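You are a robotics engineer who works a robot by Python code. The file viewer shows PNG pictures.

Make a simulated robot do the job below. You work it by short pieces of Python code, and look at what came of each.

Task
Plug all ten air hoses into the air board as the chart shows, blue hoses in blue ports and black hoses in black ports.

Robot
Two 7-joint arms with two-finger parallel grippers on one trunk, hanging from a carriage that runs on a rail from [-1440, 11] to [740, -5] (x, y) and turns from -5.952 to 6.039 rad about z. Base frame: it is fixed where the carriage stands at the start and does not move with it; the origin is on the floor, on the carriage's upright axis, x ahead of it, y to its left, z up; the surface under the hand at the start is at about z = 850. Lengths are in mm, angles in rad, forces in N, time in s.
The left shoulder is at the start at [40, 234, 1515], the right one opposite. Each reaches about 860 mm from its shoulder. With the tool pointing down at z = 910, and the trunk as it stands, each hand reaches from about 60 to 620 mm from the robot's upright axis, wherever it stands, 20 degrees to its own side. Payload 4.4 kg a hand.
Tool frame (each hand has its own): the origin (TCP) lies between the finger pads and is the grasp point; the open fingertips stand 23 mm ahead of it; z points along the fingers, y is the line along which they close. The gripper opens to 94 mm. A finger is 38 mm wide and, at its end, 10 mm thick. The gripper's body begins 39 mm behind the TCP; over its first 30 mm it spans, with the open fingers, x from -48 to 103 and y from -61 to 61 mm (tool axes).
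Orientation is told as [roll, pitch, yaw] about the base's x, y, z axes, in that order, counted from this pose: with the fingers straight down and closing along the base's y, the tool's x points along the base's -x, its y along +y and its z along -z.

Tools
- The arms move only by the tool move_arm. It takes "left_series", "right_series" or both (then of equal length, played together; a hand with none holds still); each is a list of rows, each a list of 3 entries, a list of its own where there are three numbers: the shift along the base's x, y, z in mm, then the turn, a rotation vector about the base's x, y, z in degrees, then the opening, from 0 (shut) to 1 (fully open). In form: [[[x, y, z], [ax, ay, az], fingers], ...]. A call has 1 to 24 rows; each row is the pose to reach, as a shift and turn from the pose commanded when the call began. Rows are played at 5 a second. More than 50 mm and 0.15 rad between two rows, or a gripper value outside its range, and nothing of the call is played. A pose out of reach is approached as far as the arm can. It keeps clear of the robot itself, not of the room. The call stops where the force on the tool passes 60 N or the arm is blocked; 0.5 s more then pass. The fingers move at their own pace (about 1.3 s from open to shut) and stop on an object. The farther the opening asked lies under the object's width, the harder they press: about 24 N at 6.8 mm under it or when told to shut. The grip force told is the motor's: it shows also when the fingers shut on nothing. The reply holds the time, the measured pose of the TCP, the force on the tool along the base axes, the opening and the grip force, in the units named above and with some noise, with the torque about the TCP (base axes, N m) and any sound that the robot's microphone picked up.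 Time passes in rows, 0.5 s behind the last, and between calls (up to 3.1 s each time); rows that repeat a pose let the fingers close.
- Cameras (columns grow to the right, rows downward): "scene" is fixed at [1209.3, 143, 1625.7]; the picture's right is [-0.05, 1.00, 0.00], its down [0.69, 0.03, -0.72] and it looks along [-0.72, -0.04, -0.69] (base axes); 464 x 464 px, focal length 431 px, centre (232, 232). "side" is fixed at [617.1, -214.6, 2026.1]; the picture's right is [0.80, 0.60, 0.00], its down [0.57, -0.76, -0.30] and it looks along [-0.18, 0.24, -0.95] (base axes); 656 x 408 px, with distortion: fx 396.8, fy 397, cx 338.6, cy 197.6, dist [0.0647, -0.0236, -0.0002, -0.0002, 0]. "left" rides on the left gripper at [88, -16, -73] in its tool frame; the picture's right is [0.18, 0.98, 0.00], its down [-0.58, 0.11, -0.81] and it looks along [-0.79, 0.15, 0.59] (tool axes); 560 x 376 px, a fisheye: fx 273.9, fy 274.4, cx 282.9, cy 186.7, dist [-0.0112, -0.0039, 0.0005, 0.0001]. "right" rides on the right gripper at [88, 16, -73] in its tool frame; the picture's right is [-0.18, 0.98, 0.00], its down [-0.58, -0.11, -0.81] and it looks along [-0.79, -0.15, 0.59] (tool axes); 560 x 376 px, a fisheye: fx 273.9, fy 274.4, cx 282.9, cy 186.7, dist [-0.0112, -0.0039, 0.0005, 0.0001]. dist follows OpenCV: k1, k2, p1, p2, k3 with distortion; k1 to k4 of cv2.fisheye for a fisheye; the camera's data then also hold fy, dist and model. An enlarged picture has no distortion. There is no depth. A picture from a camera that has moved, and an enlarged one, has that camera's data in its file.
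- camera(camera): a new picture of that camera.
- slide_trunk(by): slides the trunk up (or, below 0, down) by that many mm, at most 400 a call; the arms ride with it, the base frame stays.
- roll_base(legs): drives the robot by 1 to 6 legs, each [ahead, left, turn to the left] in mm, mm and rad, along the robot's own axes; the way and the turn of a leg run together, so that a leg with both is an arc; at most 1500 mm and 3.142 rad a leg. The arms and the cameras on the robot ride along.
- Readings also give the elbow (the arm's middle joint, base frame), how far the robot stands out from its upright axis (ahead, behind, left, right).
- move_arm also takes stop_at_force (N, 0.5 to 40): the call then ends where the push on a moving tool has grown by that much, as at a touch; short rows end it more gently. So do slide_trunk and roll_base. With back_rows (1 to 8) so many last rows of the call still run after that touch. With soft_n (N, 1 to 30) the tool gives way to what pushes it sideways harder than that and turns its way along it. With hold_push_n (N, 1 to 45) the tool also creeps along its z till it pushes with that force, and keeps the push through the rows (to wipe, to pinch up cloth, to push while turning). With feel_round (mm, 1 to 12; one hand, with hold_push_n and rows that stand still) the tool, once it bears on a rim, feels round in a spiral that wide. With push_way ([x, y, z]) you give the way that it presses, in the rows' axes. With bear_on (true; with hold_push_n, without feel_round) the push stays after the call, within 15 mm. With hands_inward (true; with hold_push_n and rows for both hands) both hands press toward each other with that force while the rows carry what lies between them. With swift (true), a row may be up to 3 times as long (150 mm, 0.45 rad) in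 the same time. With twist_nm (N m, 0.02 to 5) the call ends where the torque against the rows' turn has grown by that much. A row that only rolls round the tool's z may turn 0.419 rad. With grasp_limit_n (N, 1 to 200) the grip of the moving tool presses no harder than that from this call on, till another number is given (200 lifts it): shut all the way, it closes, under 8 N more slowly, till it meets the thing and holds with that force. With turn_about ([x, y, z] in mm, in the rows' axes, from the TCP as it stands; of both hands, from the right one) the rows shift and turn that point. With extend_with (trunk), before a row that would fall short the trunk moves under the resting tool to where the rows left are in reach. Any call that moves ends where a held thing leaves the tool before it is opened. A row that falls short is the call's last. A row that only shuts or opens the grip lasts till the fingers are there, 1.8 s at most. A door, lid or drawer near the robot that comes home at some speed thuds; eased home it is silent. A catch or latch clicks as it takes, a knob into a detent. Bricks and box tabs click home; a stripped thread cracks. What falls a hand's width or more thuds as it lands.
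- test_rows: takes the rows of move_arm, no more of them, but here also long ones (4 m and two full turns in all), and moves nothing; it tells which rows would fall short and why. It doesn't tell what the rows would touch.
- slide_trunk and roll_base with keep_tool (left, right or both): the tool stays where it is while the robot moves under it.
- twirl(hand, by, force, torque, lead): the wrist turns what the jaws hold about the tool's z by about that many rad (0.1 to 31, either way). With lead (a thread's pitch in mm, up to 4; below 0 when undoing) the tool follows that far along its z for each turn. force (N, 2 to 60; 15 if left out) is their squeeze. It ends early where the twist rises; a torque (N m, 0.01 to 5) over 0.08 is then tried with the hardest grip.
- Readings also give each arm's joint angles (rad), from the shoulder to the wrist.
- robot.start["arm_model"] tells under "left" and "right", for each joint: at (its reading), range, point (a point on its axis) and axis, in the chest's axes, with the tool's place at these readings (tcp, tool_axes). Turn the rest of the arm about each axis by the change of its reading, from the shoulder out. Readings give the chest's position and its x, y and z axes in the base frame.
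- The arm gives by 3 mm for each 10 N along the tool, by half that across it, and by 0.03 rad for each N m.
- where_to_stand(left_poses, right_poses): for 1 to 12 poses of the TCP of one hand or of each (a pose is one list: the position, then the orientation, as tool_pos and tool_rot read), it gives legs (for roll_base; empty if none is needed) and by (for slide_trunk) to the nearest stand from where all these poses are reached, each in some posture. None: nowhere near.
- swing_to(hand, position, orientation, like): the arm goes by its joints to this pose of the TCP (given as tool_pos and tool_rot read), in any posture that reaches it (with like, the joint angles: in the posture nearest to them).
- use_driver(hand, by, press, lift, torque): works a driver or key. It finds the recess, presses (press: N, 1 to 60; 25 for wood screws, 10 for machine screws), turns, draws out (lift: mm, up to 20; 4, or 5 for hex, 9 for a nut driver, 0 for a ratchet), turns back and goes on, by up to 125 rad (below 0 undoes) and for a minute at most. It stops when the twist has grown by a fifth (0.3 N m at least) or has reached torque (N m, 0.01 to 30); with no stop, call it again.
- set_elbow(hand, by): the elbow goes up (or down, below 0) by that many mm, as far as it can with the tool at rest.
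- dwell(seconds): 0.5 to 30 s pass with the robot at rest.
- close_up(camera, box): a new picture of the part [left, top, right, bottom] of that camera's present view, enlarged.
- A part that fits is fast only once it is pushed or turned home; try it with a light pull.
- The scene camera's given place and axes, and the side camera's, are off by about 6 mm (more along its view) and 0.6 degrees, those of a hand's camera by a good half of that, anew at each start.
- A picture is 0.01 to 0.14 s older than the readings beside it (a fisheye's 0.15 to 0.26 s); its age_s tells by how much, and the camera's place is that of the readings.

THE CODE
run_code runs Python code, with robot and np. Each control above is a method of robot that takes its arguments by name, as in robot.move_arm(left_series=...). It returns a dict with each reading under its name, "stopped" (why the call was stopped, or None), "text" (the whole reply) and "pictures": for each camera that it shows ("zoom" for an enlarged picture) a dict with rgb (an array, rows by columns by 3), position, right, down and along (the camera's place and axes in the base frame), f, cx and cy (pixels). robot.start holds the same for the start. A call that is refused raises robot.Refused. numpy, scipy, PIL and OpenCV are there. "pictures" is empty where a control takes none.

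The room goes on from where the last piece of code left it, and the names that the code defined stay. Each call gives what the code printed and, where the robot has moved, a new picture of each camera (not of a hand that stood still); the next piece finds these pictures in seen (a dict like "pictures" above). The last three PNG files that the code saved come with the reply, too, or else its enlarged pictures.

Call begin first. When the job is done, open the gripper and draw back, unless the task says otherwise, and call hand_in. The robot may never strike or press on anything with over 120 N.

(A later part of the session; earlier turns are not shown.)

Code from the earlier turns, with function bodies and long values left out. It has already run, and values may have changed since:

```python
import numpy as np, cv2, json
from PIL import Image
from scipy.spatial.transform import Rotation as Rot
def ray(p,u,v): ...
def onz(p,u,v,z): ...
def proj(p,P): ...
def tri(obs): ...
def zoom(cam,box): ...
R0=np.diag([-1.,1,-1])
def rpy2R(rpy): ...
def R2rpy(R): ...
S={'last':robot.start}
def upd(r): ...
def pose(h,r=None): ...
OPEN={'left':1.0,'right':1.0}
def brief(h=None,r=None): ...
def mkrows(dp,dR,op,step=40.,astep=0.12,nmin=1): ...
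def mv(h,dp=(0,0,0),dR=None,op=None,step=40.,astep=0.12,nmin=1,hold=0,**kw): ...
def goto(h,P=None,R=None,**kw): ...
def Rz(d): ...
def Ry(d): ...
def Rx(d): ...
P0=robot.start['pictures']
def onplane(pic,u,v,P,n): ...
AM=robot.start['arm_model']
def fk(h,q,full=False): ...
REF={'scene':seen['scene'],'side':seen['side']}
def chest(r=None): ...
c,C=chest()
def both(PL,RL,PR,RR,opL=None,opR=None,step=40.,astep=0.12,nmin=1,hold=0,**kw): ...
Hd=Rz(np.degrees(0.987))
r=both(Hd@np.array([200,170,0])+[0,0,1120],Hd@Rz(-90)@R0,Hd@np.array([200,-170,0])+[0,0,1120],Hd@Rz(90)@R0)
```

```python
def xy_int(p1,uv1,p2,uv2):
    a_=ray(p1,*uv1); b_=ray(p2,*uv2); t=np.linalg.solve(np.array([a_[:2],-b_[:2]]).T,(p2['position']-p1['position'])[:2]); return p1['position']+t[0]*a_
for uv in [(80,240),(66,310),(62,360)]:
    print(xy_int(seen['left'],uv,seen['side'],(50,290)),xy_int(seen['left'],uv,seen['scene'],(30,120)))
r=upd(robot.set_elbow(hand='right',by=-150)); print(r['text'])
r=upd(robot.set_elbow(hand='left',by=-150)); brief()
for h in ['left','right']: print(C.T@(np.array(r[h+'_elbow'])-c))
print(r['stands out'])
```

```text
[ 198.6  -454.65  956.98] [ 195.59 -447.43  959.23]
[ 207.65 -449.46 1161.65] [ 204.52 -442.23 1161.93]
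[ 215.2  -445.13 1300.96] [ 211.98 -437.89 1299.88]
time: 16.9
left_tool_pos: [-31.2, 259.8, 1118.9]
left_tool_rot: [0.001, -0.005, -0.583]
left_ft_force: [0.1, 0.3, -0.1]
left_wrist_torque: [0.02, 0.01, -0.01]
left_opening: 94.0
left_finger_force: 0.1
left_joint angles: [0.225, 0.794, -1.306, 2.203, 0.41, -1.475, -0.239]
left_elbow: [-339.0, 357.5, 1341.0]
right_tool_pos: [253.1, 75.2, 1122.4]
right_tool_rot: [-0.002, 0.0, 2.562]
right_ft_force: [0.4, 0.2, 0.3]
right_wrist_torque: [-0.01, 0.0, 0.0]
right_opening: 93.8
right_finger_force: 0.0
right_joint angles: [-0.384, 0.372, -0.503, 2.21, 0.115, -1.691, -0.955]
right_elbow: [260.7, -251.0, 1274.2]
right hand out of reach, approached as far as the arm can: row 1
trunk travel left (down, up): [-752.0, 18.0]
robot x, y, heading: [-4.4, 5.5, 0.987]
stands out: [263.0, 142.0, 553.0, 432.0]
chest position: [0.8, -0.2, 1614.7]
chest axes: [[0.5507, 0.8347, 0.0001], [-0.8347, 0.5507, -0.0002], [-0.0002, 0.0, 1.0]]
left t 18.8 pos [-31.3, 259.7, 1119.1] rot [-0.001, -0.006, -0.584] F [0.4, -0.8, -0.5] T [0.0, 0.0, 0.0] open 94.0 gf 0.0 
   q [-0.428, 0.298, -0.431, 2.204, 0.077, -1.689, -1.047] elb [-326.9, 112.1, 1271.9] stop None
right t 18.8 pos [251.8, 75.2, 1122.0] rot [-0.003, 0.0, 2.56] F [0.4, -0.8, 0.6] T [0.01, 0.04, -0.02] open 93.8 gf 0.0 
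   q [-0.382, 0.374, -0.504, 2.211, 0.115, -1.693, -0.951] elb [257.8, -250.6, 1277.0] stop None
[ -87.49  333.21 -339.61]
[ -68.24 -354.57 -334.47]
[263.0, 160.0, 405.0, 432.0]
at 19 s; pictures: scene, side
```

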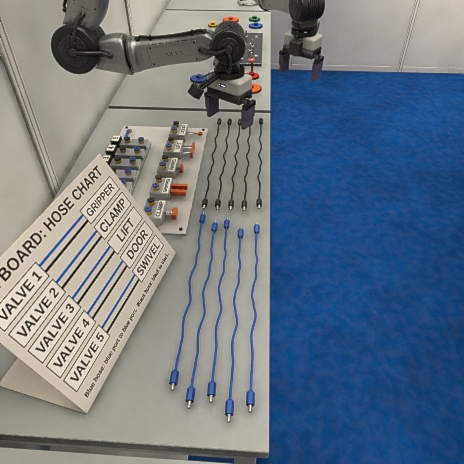

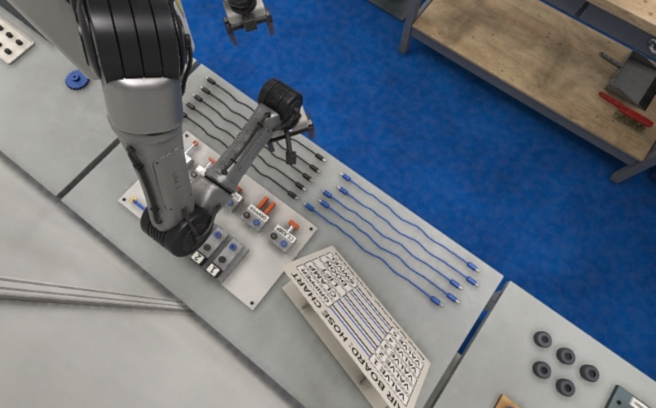

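```python
r=goto('right',Hd@np.array([200,-215,0])+[0,0,1120])
print(C.T@(np.array(r['right_elbow'])-c),r['stands out'])
r=upd(robot.set_elbow(hand='right',by=-60)); brief()
for h in ['left','right']: print(C.T@(np.array(r[h+'_elbow'])-c))
print(r['stands out'])
```

```text
[ -78.91 -393.6  -317.57] [262.0, 159.0, 406.0, 467.0]
left t 21.0 pos [-31.6, 260.5, 1119.8] rot [0.002, -0.005, -0.584] F [-0.1, -0.3, -0.2] T [0.0, 0.03, -0.03] open 94.0 gf 0.1 
   q [-0.428, 0.302, -0.433, 2.203, 0.077, -1.686, -1.044] elb [-325.7, 112.0, 1272.6] stop None
right t 21.0 pos [290.0, 47.2, 1120.9] rot [-0.004, 0.002, 2.561] F [-0.2, 0.7, -1.1] T [0.0, 0.02, 0.04] open 93.8 gf 0.2 
   q [-0.532, 0.124, -0.143, 2.224, 0.031, -1.676, -1.384] elb [163.1, -256.7, 1278.9] stop None
[ -86.92  332.16 -338.91]
[-125.49 -278.89 -332.57]
[262.0, 192.0, 405.0, 335.0]
at 21 s; pictures: scene, right, side
```

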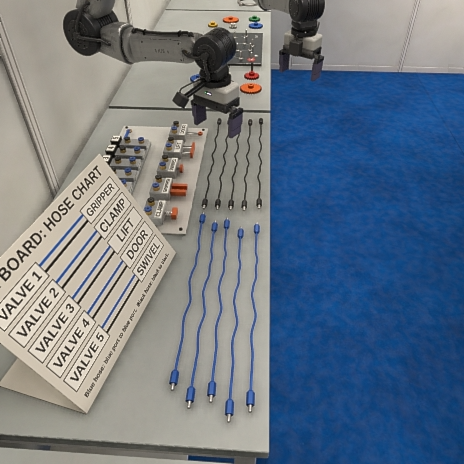

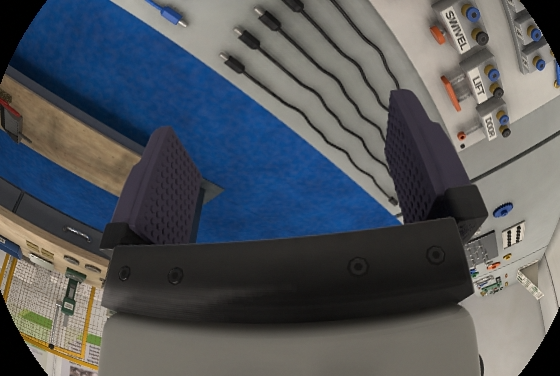

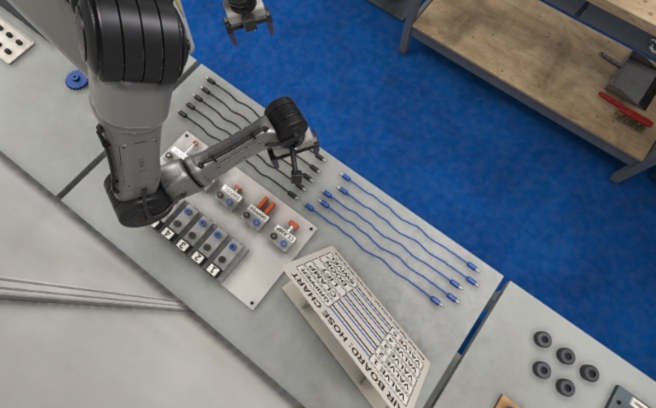

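```python
r=upd(robot.roll_base(legs=[[0,0,-2.558]])); print(r['text'])
```

```text
time: 27.3
left_tool_pos: [166.9, -203.3, 1119.7]
left_tool_rot: [0.002, -0.005, 3.128]
left_ft_force: [-0.3, 0.5, -0.2]
left_wrist_torque: [-0.02, -0.03, 0.03]
left_opening: 94.0
left_finger_force: 0.1
left_joint angles: [-0.428, 0.302, -0.433, 2.203, 0.077, -1.686, -1.044]
left_elbow: [332.5, 79.0, 1271.7]
right_tool_pos: [-217.4, -196.2, 1120.7]
right_tool_rot: [-0.005, -0.001, -0.014]
right_ft_force: [-0.3, -0.3, 0.0]
right_wrist_torque: [0.01, -0.01, 0.0]
right_opening: 93.8
right_finger_force: 0.0
right_joint angles: [-0.532, 0.124, -0.143, 2.224, 0.031, -1.676, -1.382]
right_elbow: [-275.5, 125.7, 1276.8]
trunk travel left (down, up): [-752.0, 18.0]
robot x, y, heading: [-0.0, 2.0, -1.583]
stands out: [262.0, 192.0, 405.0, 335.0]
chest position: [0.6, -0.1, 1614.8]
chest axes: [[-0.0144, -0.9999, 0.0], [0.9999, -0.0144, 0.0], [0.0, 0.0, 1.0]]
at 27 s; pictures: scene, right, left, side
```

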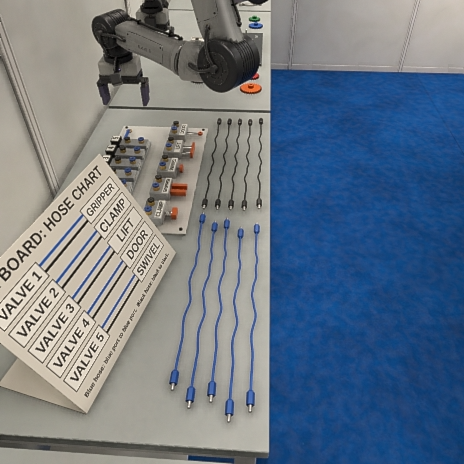

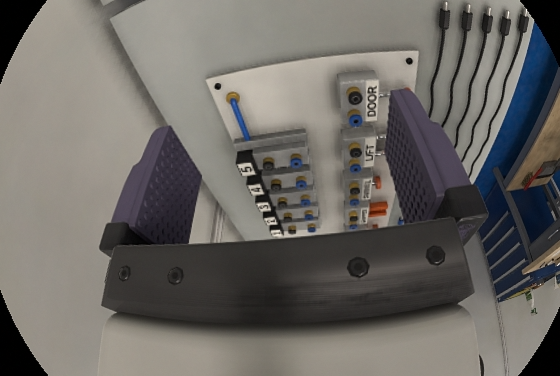

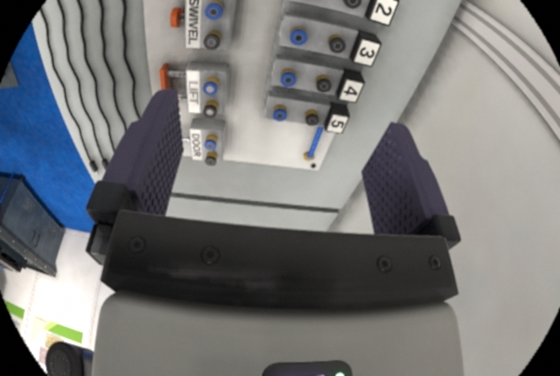

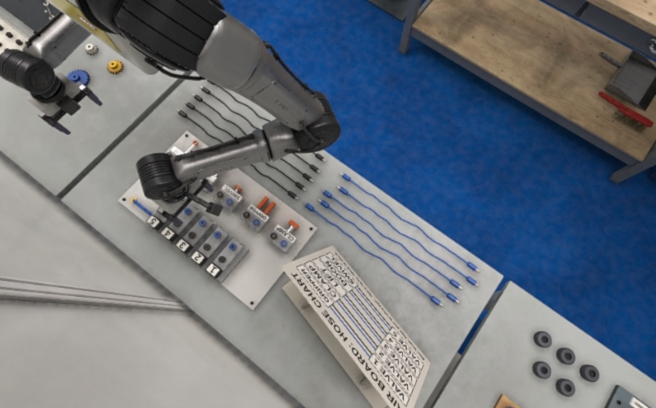

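```python
ZS=REF['side_board']; ZC=REF['scene_board']
print('chart top',tri([(ZS,451,300),(ZC,35,156)]))
print('chart bot',tri([(ZS,558,258),(REF['scene'],176,253)]))
side_px={'door_k':(222,73),'door_b':(240,89),'lift_k':(273,113),'lift_b':(291,128),'swivel_k':(325,153),'swivel_b':(344,169),'gripper_k':(379,195),'gripper_b':(399,211),'clamp_k':(435,238),'clamp_b':(455,255),
 'v5_b':(230,165),'v5_k':(208,188),'v4_b':(260,188),'v4_k':(238,212),'v3_b':(290,212),'v3_k':(268,236),'v2_b':(320,236),'v2_k':(298,261),'v1_b':(352,261),'v1_k':(329,287)}
PORT0={k:onz(ZS,*v,878) for k,v in side_px.items()}
for k,v in PORT0.items(): print(k,v)
r=both((330,-100,1220),Rz(180)@R0,(-60,-190,1050),Ry(40)@R0)
brief()
```

```text
chart top (array([ 431.76, -186.34, 1102.45]), [np.float64(4.546822062530503), np.float64(4.5468220625305475)])
chart bot (array([465.73, -38.26, 833.64]), [np.float64(3.4707908488514057), np.float64(3.4707908488513635)])
door_k [-106.93 -127.97  878.  ]
door_b [ -66.76 -130.6   878.  ]
lift_k [  -0.29 -129.1   878.  ]
lift_b [  37.5  -130.53  878.  ]
swivel_k [ 104.22 -129.32  878.  ]
swivel_b [ 143.01 -130.99  878.  ]
gripper_k [ 209.81 -130.07  878.  ]
gripper_b [ 248.49 -130.84  878.  ]
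clamp_k [ 315.26 -130.19  878.  ]
clamp_b [ 353.6  -132.06  878.  ]
v5_b [   5.36 -226.71  878.  ]
v5_k [   4.33 -271.24  878.  ]
v4_b [  64.71 -225.89  878.  ]
v4_k [  64.2  -271.11  878.  ]
v3_b [ 124.03 -226.17  878.  ]
v3_k [ 122.99 -270.98  878.  ]
v2_b [ 182.28 -226.45  878.  ]
v2_k [ 181.7  -271.91  878.  ]
v1_b [ 242.69 -226.09  878.  ]
v1_k [ 241.38 -273.03  878.  ]
left t 28.8 pos [281.3, -129.6, 1189.0] rot [0.003, -0.007, 3.135] F [-0.1, 0.3, -0.7] T [0.01, -0.02, -0.01] open 94.0 gf 0.0 
   q [-0.796, 0.574, -0.096, 2.512, 0.319, -1.599, -1.054] elb [439.8, 155.7, 1369.9] stop None
right t 28.8 pos [-86.2, -191.8, 1059.8] rot [0.0, 0.587, -0.002] F [-1.2, -0.3, -0.6] T [0.0, -0.01, 0.04] open 93.8 gf 0.1 
   q [-0.379, -0.117, -0.595, 1.71, -0.803, -1.766, -1.037] elb [-174.7, 73.6, 1263.1] stop None
at 29 s; pictures: scene, right, left, side
```

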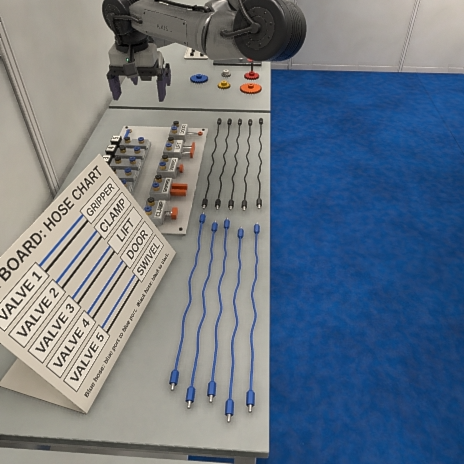

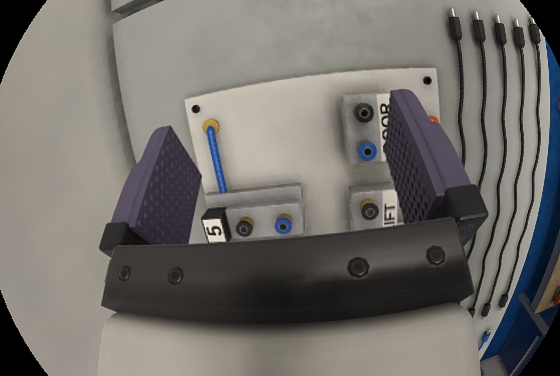

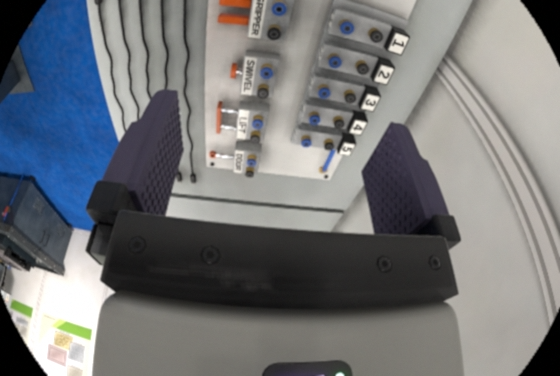

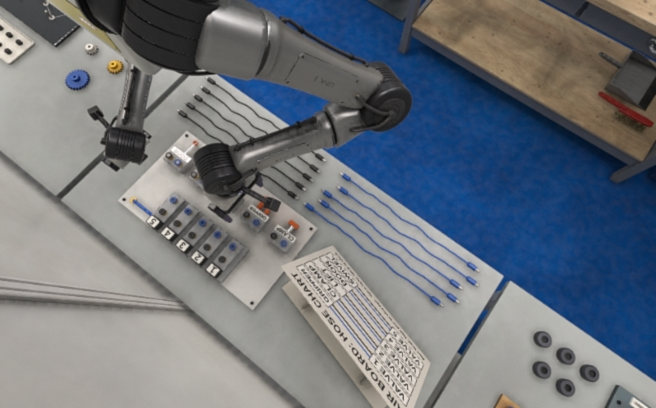

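```python
print(r['text'])
def extra(r):
    for l in r['text'].split('\n'):
        k=l.split(':')[0]
        if k in r and k not in('stopped',): continue
        if l.startswith('at ') or 'joints allow' in l: continue
        print('  >>',l)
_upd=upd
def upd(r):
    if 'left_tool_pos' in r: S['last']=r
    extra(r); return r
a=zoom('right',[340,95,410,165]); print({k:v for k,v in a.items() if k!='rgb'},a['rgb'].shape)
b=zoom('right',[435,0,505,70])
c_=zoom('left',[325,5,395,75])
```

```text
time: 28.8
left_tool_pos: [281.3, -129.6, 1189.0]
left_tool_rot: [0.003, -0.007, 3.135]
left_ft_force: [-0.1, 0.3, -0.7]
left_wrist_torque: [0.01, -0.02, -0.01]
left_opening: 94.0
left_finger_force: 0.0
left_joint angles: [-0.796, 0.574, -0.096, 2.512, 0.319, -1.599, -1.054]
left_elbow: [439.8, 155.7, 1369.9]
left hand out of reach, approached as far as the arm can: row 5 (row 5: joint 4 at its end (1 is at the shoulder); short by 28.0 mm and 0.0 rad)
right_tool_pos: [-86.2, -191.8, 1059.8]
right_tool_rot: [0.0, 0.587, -0.002]
right_ft_force: [-1.2, -0.3, -0.6]
right_wrist_torque: [0.0, -0.01, 0.04]
right_opening: 93.8
right_finger_force: 0.1
right_joint angles: [-0.379, -0.117, -0.595, 1.71, -0.803, -1.766, -1.037]
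right_elbow: [-174.7, 73.6, 1263.1]
left joints allow a turn about the tool's z of: [2.793, -1.745]
right joints allow a turn about the tool's z of: [0.175, -2.269]
trunk travel left (down, up): [-752.0, 18.0]
robot x, y, heading: [-0.0, 2.0, -1.583]
stands out: [262.0, 244.0, 511.0, 298.0]
chest position: [0.4, 0.0, 1614.6]
chest axes: [[-0.0138, -0.9999, -0.0002], [0.9999, -0.0138, -0.0003], [0.0003, -0.0002, 1.0]]
{'position': array([-117.7, -177.5, 1169.2]), 'right': array([ 0.15,  0.98, -0.1 ]), 'down': array([ 0.93, -0.11,  0.35]), 'along': array([ 0.33, -0.15, -0.93]), 'f': 1789.2, 'cx': -379.6, 'cy': 690.3, 'age_s': 0.183} (560, 560, 3)
at 29 s; pictures: 039_zoom.png, 040_zoom.png, 041_zoom.png
```

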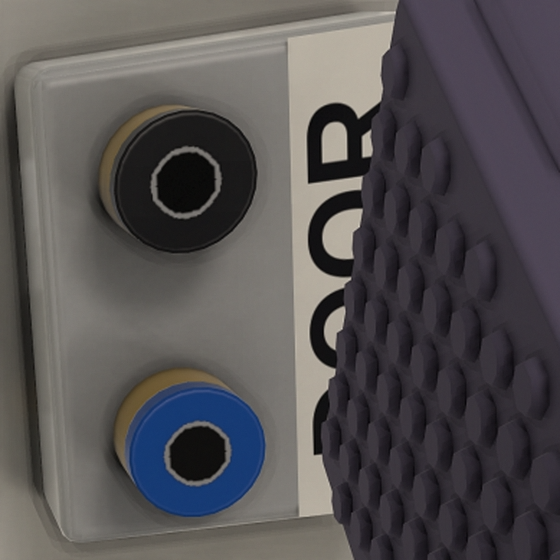

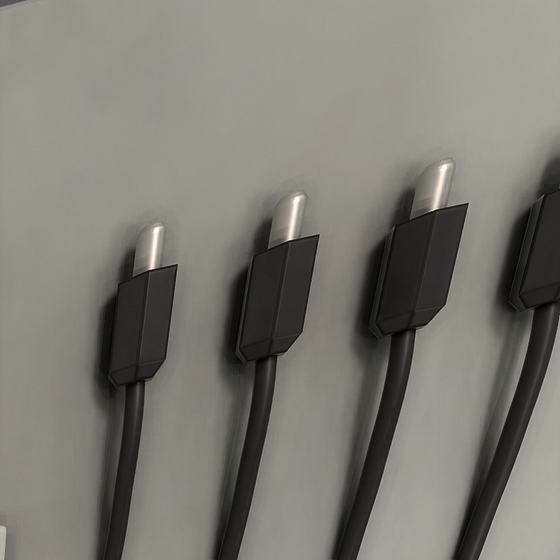

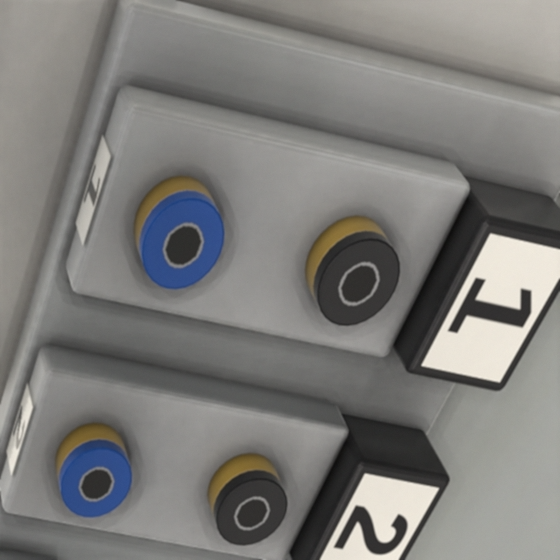

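```python
LIM=np.array(AM['left']['range'])
def ik(h,P,R,q0,c,C,iters=60,qref=None,wref=0.0):
    Pl=C.T@(np.array(P,float)-c); Rl=C.T@R; q=np.array(q0,float)
    for it in range(iters):
        p,Rt,pts,axs=fk(h,q,True)
        e=np.r_[(Pl-p)/300,Rot.from_matrix(Rl@Rt.T).as_rotvec()]
        J=np.vstack([np.cross(axs,p-pts).T/300,axs.T])
        Jp=J.T@np.linalg.inv(J@J.T+1e-4*np.eye(6))
        dq=Jp@e
        if qref is not None: dq+=(np.eye(7)-Jp@J)@(wref*(qref-q))
        m=np.abs(dq).max()
        if m>0.3: dq*=0.3/m
        q=np.clip(q+dq,LIM[:,0],LIM[:,1])
        if m<1e-4: break
    p,Rt=fk(h,q)
    return q,np.linalg.norm(Pl-p)+300*np.linalg.norm(Rot.from_matrix(Rl@Rt.T).as_rotvec())
def margin(q): return np.minimum(q-LIM[:,0],LIM[:,1]-q).min()
def sols(h,P,R,c,C,n=30,seed=0):
    rng=np.random.default_rng(seed); out=[]
    for i in range(n):
        q0=np.array([rng.uniform(-1,1),rng.uniform(0,1),rng.uniform(-1.5,1.5),rng.uniform(.5,2),rng.uniform(-2,2),rng.uniform(-1.7,1.7),rng.uniform(-2,2)])
        q,e=ik(h,P,R,q0,c,C)
        if e<1: out.append(q)
    out.sort(key=lambda q:-margin(q)); return out
def elbow(h,q,c,C): return c+C@fk(h,q,True)[2][3]
Cw=Rz(-90)
for zc in [1630,1550,1450]:
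  for y in [13,170]:
    cc=np.array([0,0,zc]); ss=sols('right',(-235,y,860),Ry(55)@R0,cc,Cw)
    print(zc,y,len(ss))
    for q in ss[:5]: print('   ',q,round(margin(q),2),elbow('right',q,cc,Cw))
```

```text
1630 13 19
    [-0.23  0.01 -0.94  0.53 -0.64 -1.38 -0.1 ] 0.41 [-211.78   26.07 1260.71]
    [-0.26 -0.02 -0.79  0.53 -0.78 -1.35 -0.13] 0.38 [-205.52   33.16 1262.49]
    [-0.3  -0.07 -0.51  0.53 -1.04 -1.29 -0.18] 0.33 [-191.7    43.1  1265.96]
    [-0.32 -0.14 -0.21  0.53 -1.33 -1.2  -0.22] 0.26 [-173.79   49.01 1269.92]
    [-0.33 -0.15 -0.19  0.53 -1.36 -1.2  -0.22] 0.25 [-172.3    49.23 1270.22]
1630 170 0
1550 13 13
    [-0.57  0.05 -0.52  1.2  -1.   -1.49 -0.49] 0.46 [-239.37  141.04 1220.69]
    [-0.48  0.18 -0.79  1.2  -0.77 -1.63 -0.37] 0.37 [-279.22  112.2  1209.32]
    [-0.62 -0.05 -0.34  1.2  -1.17 -1.38 -0.55] 0.35 [-206.06  153.71 1229.18]
    [-0.63 -0.06 -0.31  1.2   1.95  1.36  2.59] 0.34 [-200.7   155.15 1230.58]
    [-0.56  0.08 -0.57  1.2   2.18  1.52  2.67] 0.33 [-247.72  136.63 1218.54]
1550 170 13
    [-0.66  0.12 -0.8   0.99 -0.9  -1.52 -0.08] 0.49 [-257.88  171.85 1240.47]
    [-0.65  0.13 -0.83  0.99 -0.87 -1.53 -0.07] 0.48 [-260.86  169.09 1238.84]
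    [-0.7   0.08 -0.67  0.99 -1.02 -1.46 -0.12] 0.45 [-243.53  182.84 1247.51]
    [-0.8  -0.16 -0.14  0.99 -1.5  -1.18 -0.21] 0.24 [-170.79  203.49 1270.85]
    [-0.81 -0.2  -0.06  0.99 -1.58 -1.13 -0.22] 0.2 [-158.09  202.76 1273.41]
1450 13 14
    [-0.81  0.05 -0.44  1.67 -1.12 -1.58 -0.74] 0.34 [-240.87  212.51 1171.72]
    [-0.77  0.14 -0.54  1.67 -1.03 -1.67 -0.69] 0.34 [-269.6   199.74 1162.73]
    [-0.82  0.03 -0.41  1.67  2.    1.55  2.39] 0.33 [-232.57  215.45 1174.34]
    [-0.86 -0.06 -0.31  1.67 -1.22 -1.45 -0.8 ] 0.3 [-203.09  222.45 1182.81]
    [-0.74  0.18 -0.6   1.67  2.16  1.72  2.48] 0.29 [-283.78  191.62 1158.2 ]
1450 170 15
    [-0.84  0.3  -0.86  1.5  -0.89 -1.76 -0.23] 0.25 [-320.58  218.7  1191.4 ]
    [-0.83  0.3  -0.88  1.5  -0.87 -1.77 -0.21] 0.23 [-323.66  215.42 1189.19]
    [-0.93  0.21 -0.7   1.5  -1.03 -1.65 -0.3 ] 0.23 [-293.49  241.62 1208.27]
    [-1.    0.1  -0.53  1.5   1.97  1.52  2.77] 0.15 [-257.91  260.79 1225.92]
    [ 0.12  0.22 -2.42  1.5   0.62 -1.92  0.87] 0.09 [-297.44  -59.54 1080.03]
at 29 s; pictures: none, as the robot has not moved
```

```python
def campose(h):
    return robot.camera(camera=h)['pictures'][h]
def zoom_at(h,pic,P,half_mm=22,minpx=16):
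    uv=proj(pic,P); d=np.linalg.norm(np.array(P)-pic['position']); s=max(minpx,half_mm*pic['f']/d)
    H,W=pic['rgb'].shape[:2]
    box=[max(0,uv[0]-s),max(0,uv[1]-s),min(W,uv[0]+s),min(H,uv[1]+s)]
    return zoom(h,box)
def rectify(z,P,half=20,res=0.1,ex=(1,0,0),ey=(0,1,0)):
    g=np.arange(-half,half+1e-6,res); A,B=np.meshgrid(g,g)
    pts=np.array(P,float)+A.reshape(-1,1)*np.array(ex,float)+B.reshape(-1,1)*np.array(ey,float)
    uv=proj(z,pts).reshape(len(g),len(g),2).astype(np.float32)
    return cv2.remap(z['rgb'],uv[...,0]-0.5,uv[...,1]-0.5,cv2.INTER_LINEAR,borderValue=(128,128,128)),g
def ring_kernel(res,r0=4.1,r1=4.9):
    g=np.arange(-7,7+1e-6,res); A,B=np.meshgrid(g,g); r=np.hypot(A,B)
    k=np.zeros_like(r); k[(r>r0)&(r<r1)]=1; 
    return k.astype(np.float32),(r<6.9).astype(np.float32)
def find_port(z,P,half=22,res=0.1):
    im,g=rectify(z,P,half,res); red=im[...,0].astype(np.float32)
    k,m=ring_kernel(res); k=cv2.GaussianBlur(k,(0,0),2)
    sc=cv2.matchTemplate(red,k,cv2.TM_CCOEFF_NORMED)
    j,i=np.unravel_index(np.argmax(sc),sc.shape); o=(k.shape[0]-1)//2
    X=np.array(P,float)+[g[i+o],g[j+o],0]
    return X,float(sc.max()),im
def gmask(h,pic):
    # region of picture hidden by the open gripper
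    if h=='right': polys=[[(95,376),(98,225),(120,170),(158,120),(176,122),(206,170),(200,238),(395,218),(382,100),(392,84),(416,86),(470,165),(492,200),(480,376)]]
    else: polys=[[(88,376),(84,200),(110,135),(155,85),(182,86),(188,150),(172,210),(370,228),(356,165),(388,118),(414,122),(462,215),(470,376)]]
    m=np.zeros((376,560),np.uint8); cv2.fillPoly(m,[np.array(p) for p in polys],1); return m
OBS=[]
PORT=dict(PORT0)
def survey(h,keys=None,maxang=62,minscore=0.6,save=None):
    pic=campose(h); m=cv2.dilate(gmask(h,pic),np.ones((9,9),np.uint8)); out=[]; ims=[]
    for k in (keys or PORT):
        P=PORT[k]; uv=proj(pic,P)
        if not(8<uv[0]<552 and 8<uv[1]<368) or m[int(uv[1]),int(uv[0])]: continue
        d=pic['position']-P
        if np.degrees(np.arccos(d[2]/np.linalg.norm(d)))>maxang: continue
        if np.hypot(uv[0]-283,uv[1]-187)>235: continue
        z=zoom_at(h,pic,P); X,sc,im=find_port(z,P)
        ims.append(cv2.resize(im,(150,150)))
        if sc>minscore:
            d=X-z['position']; Cm=np.array([z['right'],z['down'],z['along']]).T
            out.append(dict(h=h,k=k,o=np.array(pic['position']),C=np.array([pic['right'],pic['down'],pic['along']]).T,d=Cm.T@d/np.linalg.norm(d),X=X,sc=sc,view=S.get('nv',0)))
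        print(k,X,round(sc,2),end=' | ')
    print(); S['nv']=S.get('nv',0)+1
    if save and ims: Image.fromarray(np.hstack(ims)).save(save)
    return out
o1=survey('right',save='r.png'); o2=survey('left',save='l.png')
```

```text
door_k [-101.53 -142.77  878.  ] 0.22 | door_b [ -51.76 -143.9   878.  ] 0.2 | lift_k [   9.41 -144.1   878.  ] 0.23 | v5_b [  13.26 -211.91  878.  ] 0.24 | v5_k [  13.63 -260.14  878.  ] 0.22 | 
door_k [-101.63 -126.87  878.  ] 0.21 | door_b [ -81.76 -128.5   878.  ] 0.33 | lift_k [ -11.39 -128.9   878.  ] 0.62 | lift_b [  29.7  -129.13  878.  ] 0.59 | swivel_k [ 100.82 -129.52  878.  ] 0.79 | swivel_b [ 141.81 -129.79  878.  ] 0.7 | gripper_k [ 212.71 -130.17  878.  ] 0.88 | gripper_b [ 253.49 -130.34  878.  ] 0.81 | v5_b [  -3.74 -230.81  878.  ] 0.89 | v5_k [  -3.77 -278.94  878.  ] 0.9 | v4_b [  58.71 -231.09  878.  ] 0.91 | v4_k [  58.6  -279.21  878.  ] 0.9 | v3_b [ 121.13 -231.37  878.  ] 0.92 | v3_k [ 120.99 -279.48  878.  ] 0.91 | v2_b [ 183.28 -231.65  878.  ] 0.92 | v2_k [ 183.2  -279.71  878.  ] 0.91 | v1_b [ 245.49 -231.89  878.  ] 0.91 | v1_k [ 245.38 -279.93  878.  ] 0.9 |
at 29 s; pictures: r.png
```

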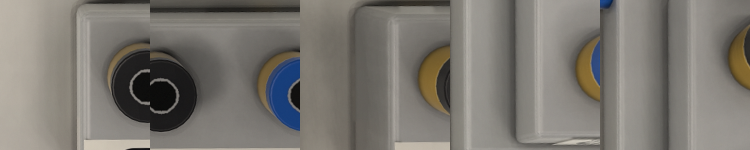

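```python
pr=campose('right'); pl=campose('left')
for k,uv in {'door_k':(363,113),'door_b':(367,151),'lift_k':(369,210),'v5_b':(283,225),'v5_k':(244,229)}.items():
    print(k,onz(pr,*uv,878),tri([(pr,*uv),(ZS,*side_px[k])]))
    for o in o2:
        if o['k']==k: print('    L',tri([(pr,*uv),(pl,*proj(pl,o['X']))]))
```

```text
door_k [ -86.01 -126.14  878.  ] (array([ -89.12, -130.58,  906.05]), [np.float64(0.5034088357509738), np.float64(0.5034088357509998)])
door_b [ -44.07 -125.42  878.  ] (array([ -50.83, -131.44,  905.15]), [np.float64(1.154719534892468), np.float64(1.1547195348925128)])
lift_k [  27.23 -126.58  878.  ] (array([  14.01, -131.15,  904.56]), [np.float64(0.07005521565684027), np.float64(0.07005521565686945)])
    L (array([  14.35, -129.44,  903.59]), [np.float64(1.6058868187954012), np.float64(1.6058868187953914)])
v5_b [  35.25 -231.26  878.  ] (array([  20.42, -226.24,  906.19]), [np.float64(0.18180720921994561), np.float64(0.18180720921987137)])
    L (array([  21.25, -224.69,  903.99]), [np.float64(1.7506798303632476), np.float64(1.7506798303632307)])
v5_k [  36.38 -281.12  878.  ] (array([  20.39, -270.03,  908.31]), [np.float64(0.2973978303617629), np.float64(0.2973978303618532)])
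    L (array([  21.71, -269.49,  904.86]), [np.float64(1.9522808675797225), np.float64(1.9522808675796262)])
at 29 s; pictures: none, as the robot has not moved
```

```python
PORT={k:onz(ZS,*v,905) for k,v in side_px.items()}
OBS=[]
OBS+=survey('right',save='r.png'); OBS+=survey('left')
def plan(h,P,R,n=12,verbose=True):
    c,C=chest(); q=np.array(S['last'][h+'_joint angles']); p,Rc=pose(h); rv=Rot.from_matrix(R@Rc.T).as_rotvec(); worst=9; els=[]
    for i in range(1,n+1):
        q,e=ik(h,p+(np.array(P)-p)*i/n,Rot.from_rotvec(rv*i/n).as_matrix()@Rc,q,c,C); worst=min(worst,margin(q)); els.append(elbow(h,q,c,C))
    if verbose: print('plan',h,q,'err',round(e,1),'margin',round(worst,2),'elbow',els[-1],'miny',np.array(els)[:,1].min().round())
    return q,e
def test(h,P,R):
    p,Rc=pose(h); rv=np.degrees(Rot.from_matrix(R@Rc.T).as_rotvec())
    t=robot.test_rows(**{h+'_series':[[(np.array(P)-p).tolist(),rv.tolist(),OPEN[h]]]}); print(t['text']); return t
for P,R in [((-20,-190,1020),Ry(15)@R0),((40,-190,1000),R0),((40,-150,1020),Rz(-50)@R0),((-60,-180,1000),Ry(-20)@R0)]:
    plan('right',P,R); test('right',P,R)
```

```text
door_k [ -88.6 -129.3  905. ] 0.89 | door_b [ -49.98 -129.48  905.  ] 0.92 | lift_k [  17.13 -129.71  905.  ] 0.89 | v5_b [  23.75 -226.33  905.  ] 0.92 | v5_k [  23.44 -271.91  905.  ] 0.91 | 
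door_k [ -89.2 -127.2  905. ] 0.73 | door_b [ -50.88 -127.38  905.  ] 0.81 | lift_k [  15.43 -127.81  905.  ] 0.74 | lift_b [  53.64 -128.    905.  ] 0.72 | swivel_k [ 119.68 -128.43  905.  ] 0.86 | swivel_b [ 157.76 -128.66  905.  ] 0.77 | gripper_k [ 223.69 -128.95  905.  ] 0.87 | gripper_b [ 261.66 -129.21  905.  ] 0.82 | v5_b [  22.55 -222.53  905.  ] 0.82 | v5_k [  22.44 -267.41  905.  ] 0.87 | v4_b [  80.6  -222.82  905.  ] 0.86 | v4_k [  80.5  -267.58  905.  ] 0.86 | v3_b [ 138.53 -223.1   905.  ] 0.86 | v3_k [ 138.41 -267.76  905.  ] 0.86 | v2_b [ 196.41 -223.37  905.  ] 0.87 | v2_k [ 196.34 -267.96  905.  ] 0.86 | v1_b [ 254.2  -223.62  905.  ] 0.85 | v1_k [ 254.11 -268.15  905.  ] 0.84 | 
plan right [-0.38 -0.18 -0.57  1.61 -0.57 -1.52 -1.  ] err 0.0 margin 0.22 elbow [-150.3   73.3 1265.3] miny 73.0
every row is in reach
plan right [-0.37 -0.23 -0.56  1.52 -0.39 -1.33 -1.01] err 0.0 margin 0.18 elbow [-133.46   66.21 1267.61] miny 66.0
every row is in reach
plan right [-0.57 -0.37 -0.42  1.64 -0.56 -1.25 -0.33] err 0.0 margin 0.03 elbow [ -84.16  124.02 1310.01] miny 79.0
every row is in reach
plan right [-0.46  0.02 -0.37  1.75  0.2  -1.2  -1.32] err 0.0 margin 0.29 elbow [-228.47  104.69 1266.52] miny 80.0
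every row is in reach
at 29 s; pictures: scene, side, r.png
```

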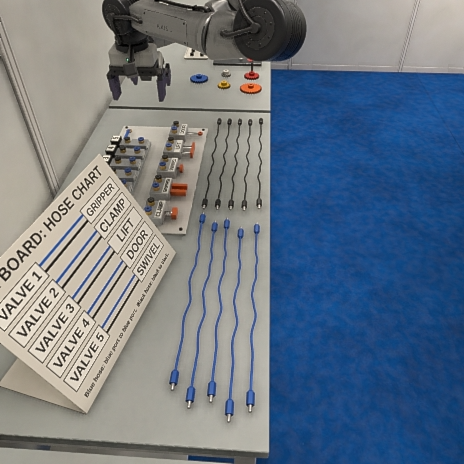

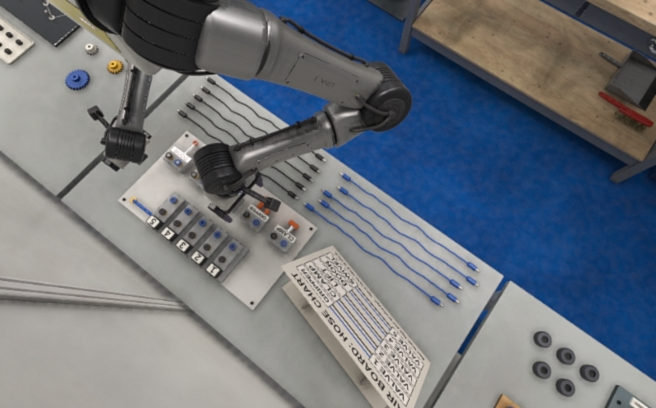

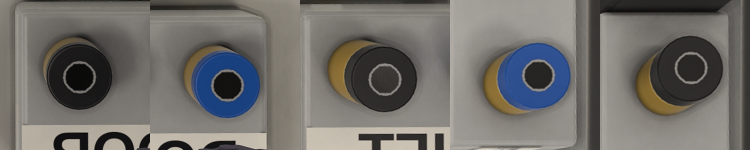

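```python
for P,R in [((-20,-190,1030),Ry(15)@R0),((40,-190,1000),R0),((20,-170,1020),Rz(-45)@R0),((-60,-180,990),Ry(-20)@R0),((-20,-150,1000),Rz(40)@R0),((-80,-160,970),Ry(-35)@R0)]:
    r=goto('right',P,R,hold=2); brief('right'); OBS+=survey('right')
```

```text
right t 29.9 pos [-20.8, -189.2, 1029.3] rot [0.0, 0.258, -0.001] F [0.0, 1.1, -0.7] T [-0.01, 0.02, -0.01] open 93.8 gf 0.1 
   q [-0.375, -0.147, -0.607, 1.656, -0.546, -1.571, -0.979] elb [-162.4, 72.6, 1261.9] stop None
door_b [ -51.38 -129.78  905.  ] 0.93 | lift_k [  16.33 -129.61  905.  ] 0.91 | lift_b [  55.44 -129.5   905.  ] 0.94 | swivel_k [ 123.58 -129.33  905.  ] 0.93 | v5_b [  23.65 -226.93  905.  ] 0.94 | v5_k [  23.64 -273.11  905.  ] 0.93 | v4_b [  83.4  -227.02  905.  ] 0.94 | v4_k [  83.5  -273.28  905.  ] 0.94 | v3_b [ 143.43 -227.1   905.  ] 0.96 | v3_k [ 143.51 -273.36  905.  ] 0.96 | 
right t 31.0 pos [40.1, -188.9, 1002.7] rot [0.001, -0.002, 0.0] F [0.2, 0.4, -0.2] T [-0.01, -0.02, 0.0] open 93.8 gf 0.0 
   q [-0.326, -0.159, -0.642, 1.532, -0.323, -1.368, -0.93] elb [-158.4, 56.5, 1262.1] stop None
lift_k [  11.93 -130.51  905.  ] 0.86 | lift_b [  50.34 -130.3   905.  ] 0.9 | swivel_k [ 117.38 -130.03  905.  ] 0.9 | swivel_b [ 156.26 -129.86  905.  ] 0.92 | gripper_k [ 224.09 -129.55  905.  ] 0.9 | gripper_b [ 263.26 -129.41  905.  ] 0.91 | v5_b [  19.15 -226.03  905.  ] 0.86 | v5_k [  19.34 -271.41  905.  ] 0.87 | v4_b [  77.9  -226.12  905.  ] 0.89 | v4_k [  78.   -271.58  905.  ] 0.88 | v3_b [ 137.03 -226.1   905.  ] 0.91 | v3_k [ 137.21 -271.76  905.  ] 0.92 | v2_b [ 196.61 -226.17  905.  ] 0.92 | v2_k [ 196.64 -271.86  905.  ] 0.93 | v1_b [ 256.4  -226.22  905.  ] 0.82 | v1_k [ 256.31 -272.05  905.  ] 0.85 | 
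right t 32.9 pos [19.7, -170.6, 1019.9] rot [-0.001, -0.004, -0.783] F [-0.5, 0.8, -0.6] T [0.0, 0.0, 0.0] open 93.8 gf 0.0 
   q [-0.417, -0.145, -0.606, 1.662, -0.351, -1.393, -0.209] elb [-160.9, 88.8, 1267.1] stop None
lift_b [  52.94 -128.6   905.  ] 0.86 | gripper_b [ 262.66 -129.41  905.  ] 0.75 | v5_b [  21.55 -224.23  905.  ] 0.87 | v5_k [  21.44 -269.71  905.  ] 0.89 | v4_b [  80.   -224.52  905.  ] 0.88 | v4_k [  80.   -270.08  905.  ] 0.89 | v3_b [ 138.63 -224.8   905.  ] 0.89 | v3_k [ 138.71 -270.46  905.  ] 0.91 | v2_b [ 197.41 -225.17  905.  ] 0.88 | v2_k [ 197.44 -270.76  905.  ] 0.92 | v1_k [ 256.11 -271.05  905.  ] 0.82 | 
right t 35.2 pos [-60.4, -180.8, 989.6] rot [0.001, -0.345, 0.004] F [0.5, -0.2, -0.3] T [-0.01, 0.0, 0.03] open 93.8 gf 0.0 
   q [-0.279, 0.297, -0.728, 1.707, 0.309, -1.079, -0.925] elb [-324.7, 42.6, 1258.2] stop None
door_b [ -53.48 -129.98  905.  ] 0.9 | lift_k [  13.73 -130.11  905.  ] 0.87 | lift_b [  52.34 -130.2   905.  ] 0.89 | v5_b [  21.15 -226.83  905.  ] 0.92 | v5_k [  21.34 -272.91  905.  ] 0.93 | 
right t 37.1 pos [-21.3, -149.8, 1000.4] rot [-0.005, 0.001, 0.699] F [0.4, -0.5, -1.0] T [0.02, 0.04, -0.03] open 93.8 gf 0.2 
   q [-0.129, 0.251, -1.086, 1.689, -0.003, -1.403, -1.18] elb [-302.3, -3.8, 1249.5] stop None
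door_b [ -52.48 -130.98  905.  ] 0.85 | lift_k [  14.63 -130.71  905.  ] 0.88 | lift_b [  53.24 -130.6   905.  ] 0.9 | swivel_k [ 120.68 -130.33  905.  ] 0.92 | swivel_b [ 159.46 -130.26  905.  ] 0.92 | v5_b [  21.55 -227.03  905.  ] 0.89 | v5_k [  21.54 -272.51  905.  ] 0.87 | v4_k [  80.4  -272.48  905.  ] 0.89 | v3_k [ 139.51 -272.46  905.  ] 0.91 | v2_k [ 198.74 -272.46  905.  ] 0.92 | 
right t 39.2 pos [-79.1, -159.7, 968.5] rot [0.003, -0.609, -0.005] F [-0.7, -0.3, -0.4] T [0.01, -0.02, -0.03] open 93.8 gf 0.1 
   q [-0.284, 0.417, -0.754, 1.613, 0.726, -0.768, -1.166] elb [-365.7, 43.9, 1270.4] stop None
door_k [ -95.7 -130.7  905. ] 0.7 |
at 39 s; pictures: scene, right, side, 159_zoom.png, 160_zoom.png, 163_zoom.png
```

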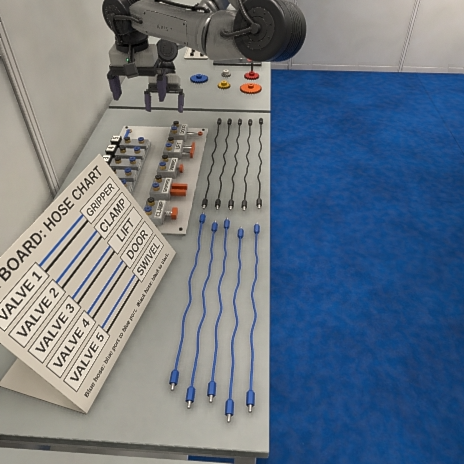

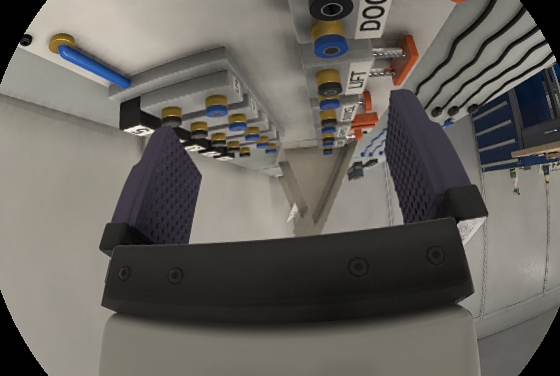

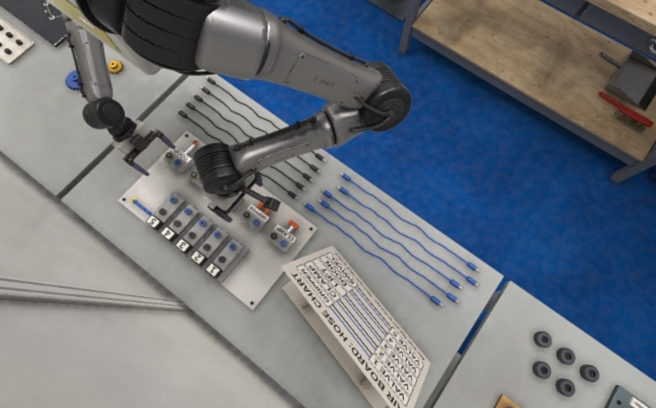

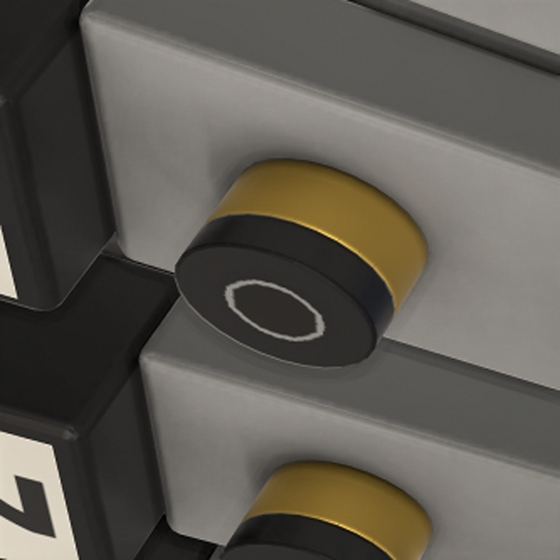

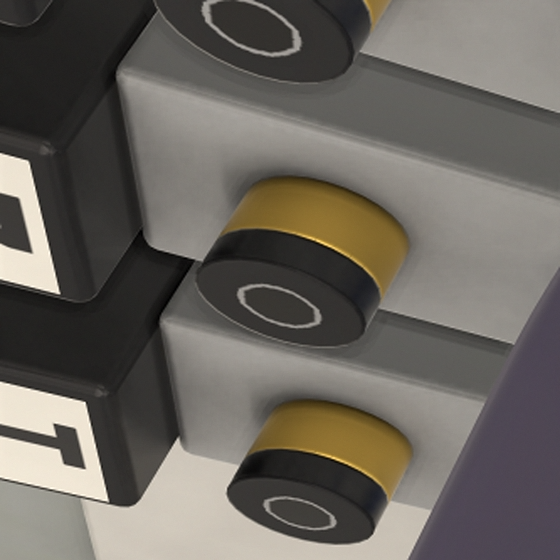

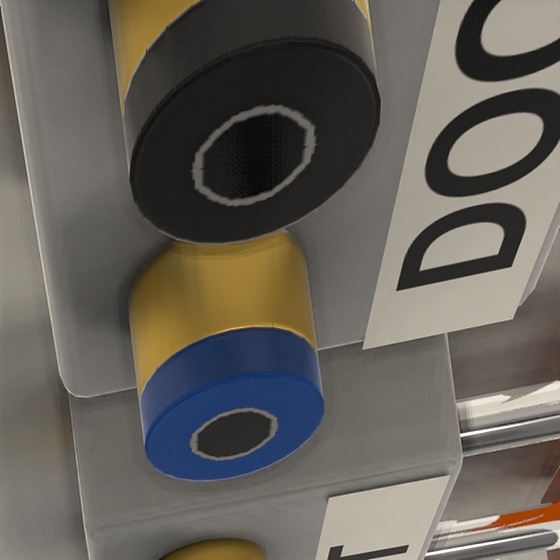

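```python
print('chart back leg',onz(ZS,452,345,852),'front',onz(ZS,558,258,852),'top',onz(ZS,451,300,1125))
r=goto('right',(-200,-120,1080),R0)
RL0=Rz(180)@R0
for P,R in [((240,-190,1060),Ry(-25)@RL0),((150,-190,1010),Ry(-15)@RL0),((220,-180,1000),RL0),((130,-150,1020),Rz(45)@RL0),((200,-180,990),Ry(20)@RL0),((180,-160,1000),Rz(-40)@RL0)]:
    r=goto('left',P,R,hold=2); brief('left'); OBS+=survey('left')
from scipy.optimize import least_squares
keys=list(PORT)
def bundle(OBS,perview=True):
    views=sorted({o['view'] for o in OBS})
    def unpack(x):
        return x[:60].reshape(20,3),{'left':x[60:66],'right':x[66:72]},x[72:].reshape(-1,6)
    def res(x):
        Pp,cam,vw=unpack(x); out=[]
        for o in OBS:
            v=vw[views.index(o['view'])]
            cp=cam[o['h']]; org=o['o']+o['C']@cp[:3]+v[:3]; d=o['C']@Rot.from_rotvec((cp[3:]+v[3:])/1000).apply(o['d'])
            out+=list(np.cross(Pp[keys.index(o['k'])]-org,d)/0.15)
        out+=list(cam['left'][:3]/4)+list(cam['right'][:3]/4)+list(cam['left'][3:]/7)+list(cam['right'][3:]/7)
        out+=list((vw/[.5,.5,.5,2,2,2]).ravel())
        for grp in ([k for k in keys if k[0]=='v'],[k for k in keys if k[0]!='v']):
            zz=np.array([Pp[keys.index(k),2] for k in grp]); out+=list((zz-zz.mean())/0.05)
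        return np.array(out)
    x0=np.r_[np.array([PORT[k] for k in keys]).ravel(),np.zeros(12+6*len(views))]
    s=least_squares(res,x0,loss='soft_l1',max_nfev=20)
    return unpack(s.x),s
(Pp,CAM,vw),s_=bundle(OBS)
for k,p_ in zip(keys,Pp): print(k,p_,sum(o['k']==k for o in OBS))
print(CAM); print(vw); print(np.sqrt(np.mean(s_.fun[:3*len(OBS)]**2))*0.15)
```

```text
chart back leg [ 425.18 -231.52  852.  ] front [469.53 -44.12 852.  ] top [ 438.36 -190.98 1125.  ]
left t 42.4 pos [241.2, -189.6, 1057.8] rot [-0.007, 0.439, -3.139] F [-0.3, 0.3, -0.1] T [-0.01, -0.01, 0.01] open 94.0 gf 0.1 
   q [-0.415, 0.342, -0.494, 1.97, -0.281, -1.7, -0.976] elb [348.6, 75.2, 1276.3] stop None
swivel_k [ 120.48 -130.13  905.  ] 0.42 | swivel_b [ 158.46 -130.36  905.  ] 0.85 | gripper_k [ 224.29 -130.65  905.  ] 0.8 | gripper_b [ 262.06 -130.91  905.  ] 0.69 | clamp_k [ 327.56 -131.08  905.  ] 0.46 | v3_b [ 139.23 -224.9   905.  ] 0.86 | v3_k [ 139.11 -269.66  905.  ] 0.85 | v2_b [ 197.11 -224.97  905.  ] 0.85 | v2_k [ 196.94 -269.66  905.  ] 0.85 | v1_b [ 254.8  -225.12  905.  ] 0.81 | v1_k [ 254.61 -269.75  905.  ] 0.83 | 
left t 43.7 pos [148.8, -190.6, 1012.2] rot [0.0, 0.268, -3.142] F [-0.7, 1.0, -0.6] T [0.0, -0.02, 0.05] open 94.0 gf 0.1 
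   q [-0.37, 0.185, -0.565, 1.791, -0.267, -1.538, -0.932] elb [286.1, 63.7, 1257.6] stop None
lift_b [  55.74 -130.2   905.  ] 0.46 | swivel_k [ 121.78 -130.73  905.  ] 0.84 | swivel_b [ 159.56 -131.06  905.  ] 0.79 | v4_b [  82.5  -224.82  905.  ] 0.83 | v4_k [  82.2  -269.48  905.  ] 0.8 | v3_b [ 140.23 -225.1   905.  ] 0.82 | v3_k [ 140.01 -269.66  905.  ] 0.8 | v2_b [ 197.71 -225.37  905.  ] 0.8 | v2_k [ 197.44 -269.86  905.  ] 0.79 | 
left t 45.0 pos [221.6, -178.6, 996.8] rot [0.006, -0.008, 3.142] F [-0.4, -0.2, -0.6] T [-0.01, 0.02, 0.02] open 94.0 gf 0.1 
   q [-0.463, 0.387, -0.408, 1.838, 0.145, -1.25, -1.061] elb [362.8, 86.1, 1286.8] stop None
lift_b [  55.74 -130.2   905.  ] 0.86 | swivel_k [ 121.98 -130.53  905.  ] 0.78 | swivel_b [ 160.16 -130.56  905.  ] 0.35 | gripper_k [ 225.99 -131.15  905.  ] 0.68 | v4_b [  82.9  -224.92  905.  ] 0.88 | v4_k [  82.8  -269.68  905.  ] 0.88 | v3_b [ 140.93 -225.1   905.  ] 0.86 | v2_b [ 198.71 -225.27  905.  ] 0.79 | v1_b [ 256.4  -225.42  905.  ] 0.79 | v1_k [ 256.21 -269.85  905.  ] 0.79 | 
left t 46.9 pos [128.1, -150.8, 1022.0] rot [0.0, -0.003, -2.358] F [-0.5, -0.2, 0.1] T [0.0, 0.01, 0.03] open 94.0 gf 0.1 
   q [-0.602, -0.012, -0.293, 1.915, -0.178, -1.337, -0.494] elb [222.7, 143.8, 1287.4] stop None
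lift_b [  56.94 -128.9   905.  ] 0.77 | swivel_k [ 122.38 -129.03  905.  ] 0.78 | swivel_b [ 159.96 -129.16  905.  ] 0.49 | v5_b [  25.95 -223.03  905.  ] 0.75 | v5_k [  25.74 -267.71  905.  ] 0.8 | v4_b [  83.5  -223.02  905.  ] 0.78 | v4_k [  83.3  -267.78  905.  ] 0.86 | v3_b [ 140.93 -223.    905.  ] 0.79 | v3_k [ 140.81 -267.66  905.  ] 0.85 | v2_b [ 198.31 -223.07  905.  ] 0.77 | v1_b [ 255.5  -223.12  905.  ] 0.76 | v1_k [ 255.41 -267.55  905.  ] 0.81 | 
left t 49.0 pos [200.4, -178.1, 991.2] rot [-0.006, -0.345, -3.138] F [-0.2, 0.2, 0.7] T [0.03, 0.0, 0.02] open 94.0 gf 0.0 
   q [-0.452, 0.456, -0.403, 1.78, 0.562, -1.044, -1.222] elb [388.2, 80.1, 1295.3] stop None
swivel_k [ 124.28 -128.83  905.  ] 0.74 | swivel_b [ 161.86 -129.46  905.  ] 0.69 | v3_b [ 142.33 -222.2   905.  ] 0.76 | v2_b [ 199.31 -222.97  905.  ] 0.71 | v2_k [ 198.94 -266.56  905.  ] 0.7 | 
left t 50.9 pos [178.3, -161.6, 1000.0] rot [0.006, 0.002, 2.442] F [0.6, -1.1, -0.2] T [0.01, 0.0, 0.03] open 94.0 gf 0.1 
   q [-0.346, 0.504, -0.721, 1.859, 0.12, -1.265, -1.447] elb [401.0, 48.0, 1285.2] stop None
door_b [ -47.68 -129.98  905.  ] 0.79 | lift_k [  18.23 -130.71  905.  ] 0.81 | lift_b [  56.24 -131.2   905.  ] 0.84 | swivel_k [ 122.18 -132.03  905.  ] 0.81 | swivel_b [ 160.26 -132.56  905.  ] 0.76 | gripper_k [ 226.19 -133.35  905.  ] 0.81 | v5_k [  24.14 -270.71  905.  ] 0.81 | v4_k [  81.9  -271.38  905.  ] 0.85 | v3_b [ 140.23 -227.2   905.  ] 0.82 | v3_k [ 139.71 -272.16  905.  ] 0.82 | v2_b [ 198.01 -227.97  905.  ] 0.49 | 
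door_k [ -88.85 -130.51  904.29] 3
door_b [ -50.72 -130.68  904.32] 6
lift_k [  14.99 -131.01  904.33] 7
lift_b [  52.78 -131.18  904.32] 9
swivel_k [ 118.46 -131.46  904.32] 9
swivel_b [ 156.33 -131.68  904.31] 7
gripper_k [ 222.06 -131.92  904.32] 5
gripper_b [ 259.83 -132.13  904.31] 4
clamp_k [ 322.36 -132.18  904.31] 0
clamp_b [ 359.8  -134.    904.31] 0
v5_b [  21.52 -225.66  904.37] 8
v5_k [  21.31 -270.5   904.38] 9
v4_b [  79.23 -225.9   904.37] 7
v4_k [  79.01 -270.73  904.39] 9
v3_b [ 136.96 -226.13  904.37] 10
v3_k [ 136.76 -270.96  904.39] 9
v2_b [ 194.72 -226.41  904.39] 8
v2_k [ 194.48 -271.17  904.37] 7
v1_b [ 252.46 -226.65  904.38] 5
v1_k [ 252.25 -271.45  904.36] 6
{'left': array([-0.43,  2.67,  2.87,  3.01,  4.04,  2.06]), 'right': array([ 0.77,  0.37,  5.29,  6.12, -3.16,  1.65])}
[[-0.04  0.16 -0.02  0.    0.78 -3.15]
 [ 0.2  -0.17 -0.49  1.34  1.46  2.84]
 [-0.59  0.22 -1.94  2.74 -0.47  1.48]
 [ 0.26  0.19  0.85  2.27 -2.61  1.22]
 [-1.84 -0.21  0.85 -0.87  1.8  -1.1 ]
 [ 0.12 -0.05 -0.98 -0.07  0.96  0.82]
 [-0.64 -0.53 -0.02  0.57 -2.9   0.86]
 [ 0.72  0.08  1.52 -0.93  0.13  0.3 ]
 [ 0.31 -0.03  1.12  0.82 -0.25  0.88]
 [ 0.11  0.2   0.83  0.28 -0.26 -0.74]
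 [-0.53  0.1  -0.16  1.27 -1.02  1.57]
 [-1.61  0.65  0.36 -0.62 -3.7   0.92]
 [ 0.03 -1.26  0.06 -0.63  2.65 -0.62]
 [-0.61  0.2  -1.45 -0.87  3.78 -4.49]]
0.05899272621000466
at 51 s; pictures: scene, right, left, side, 233_zoom.png, 234_zoom.png, 235_zoom.png
```

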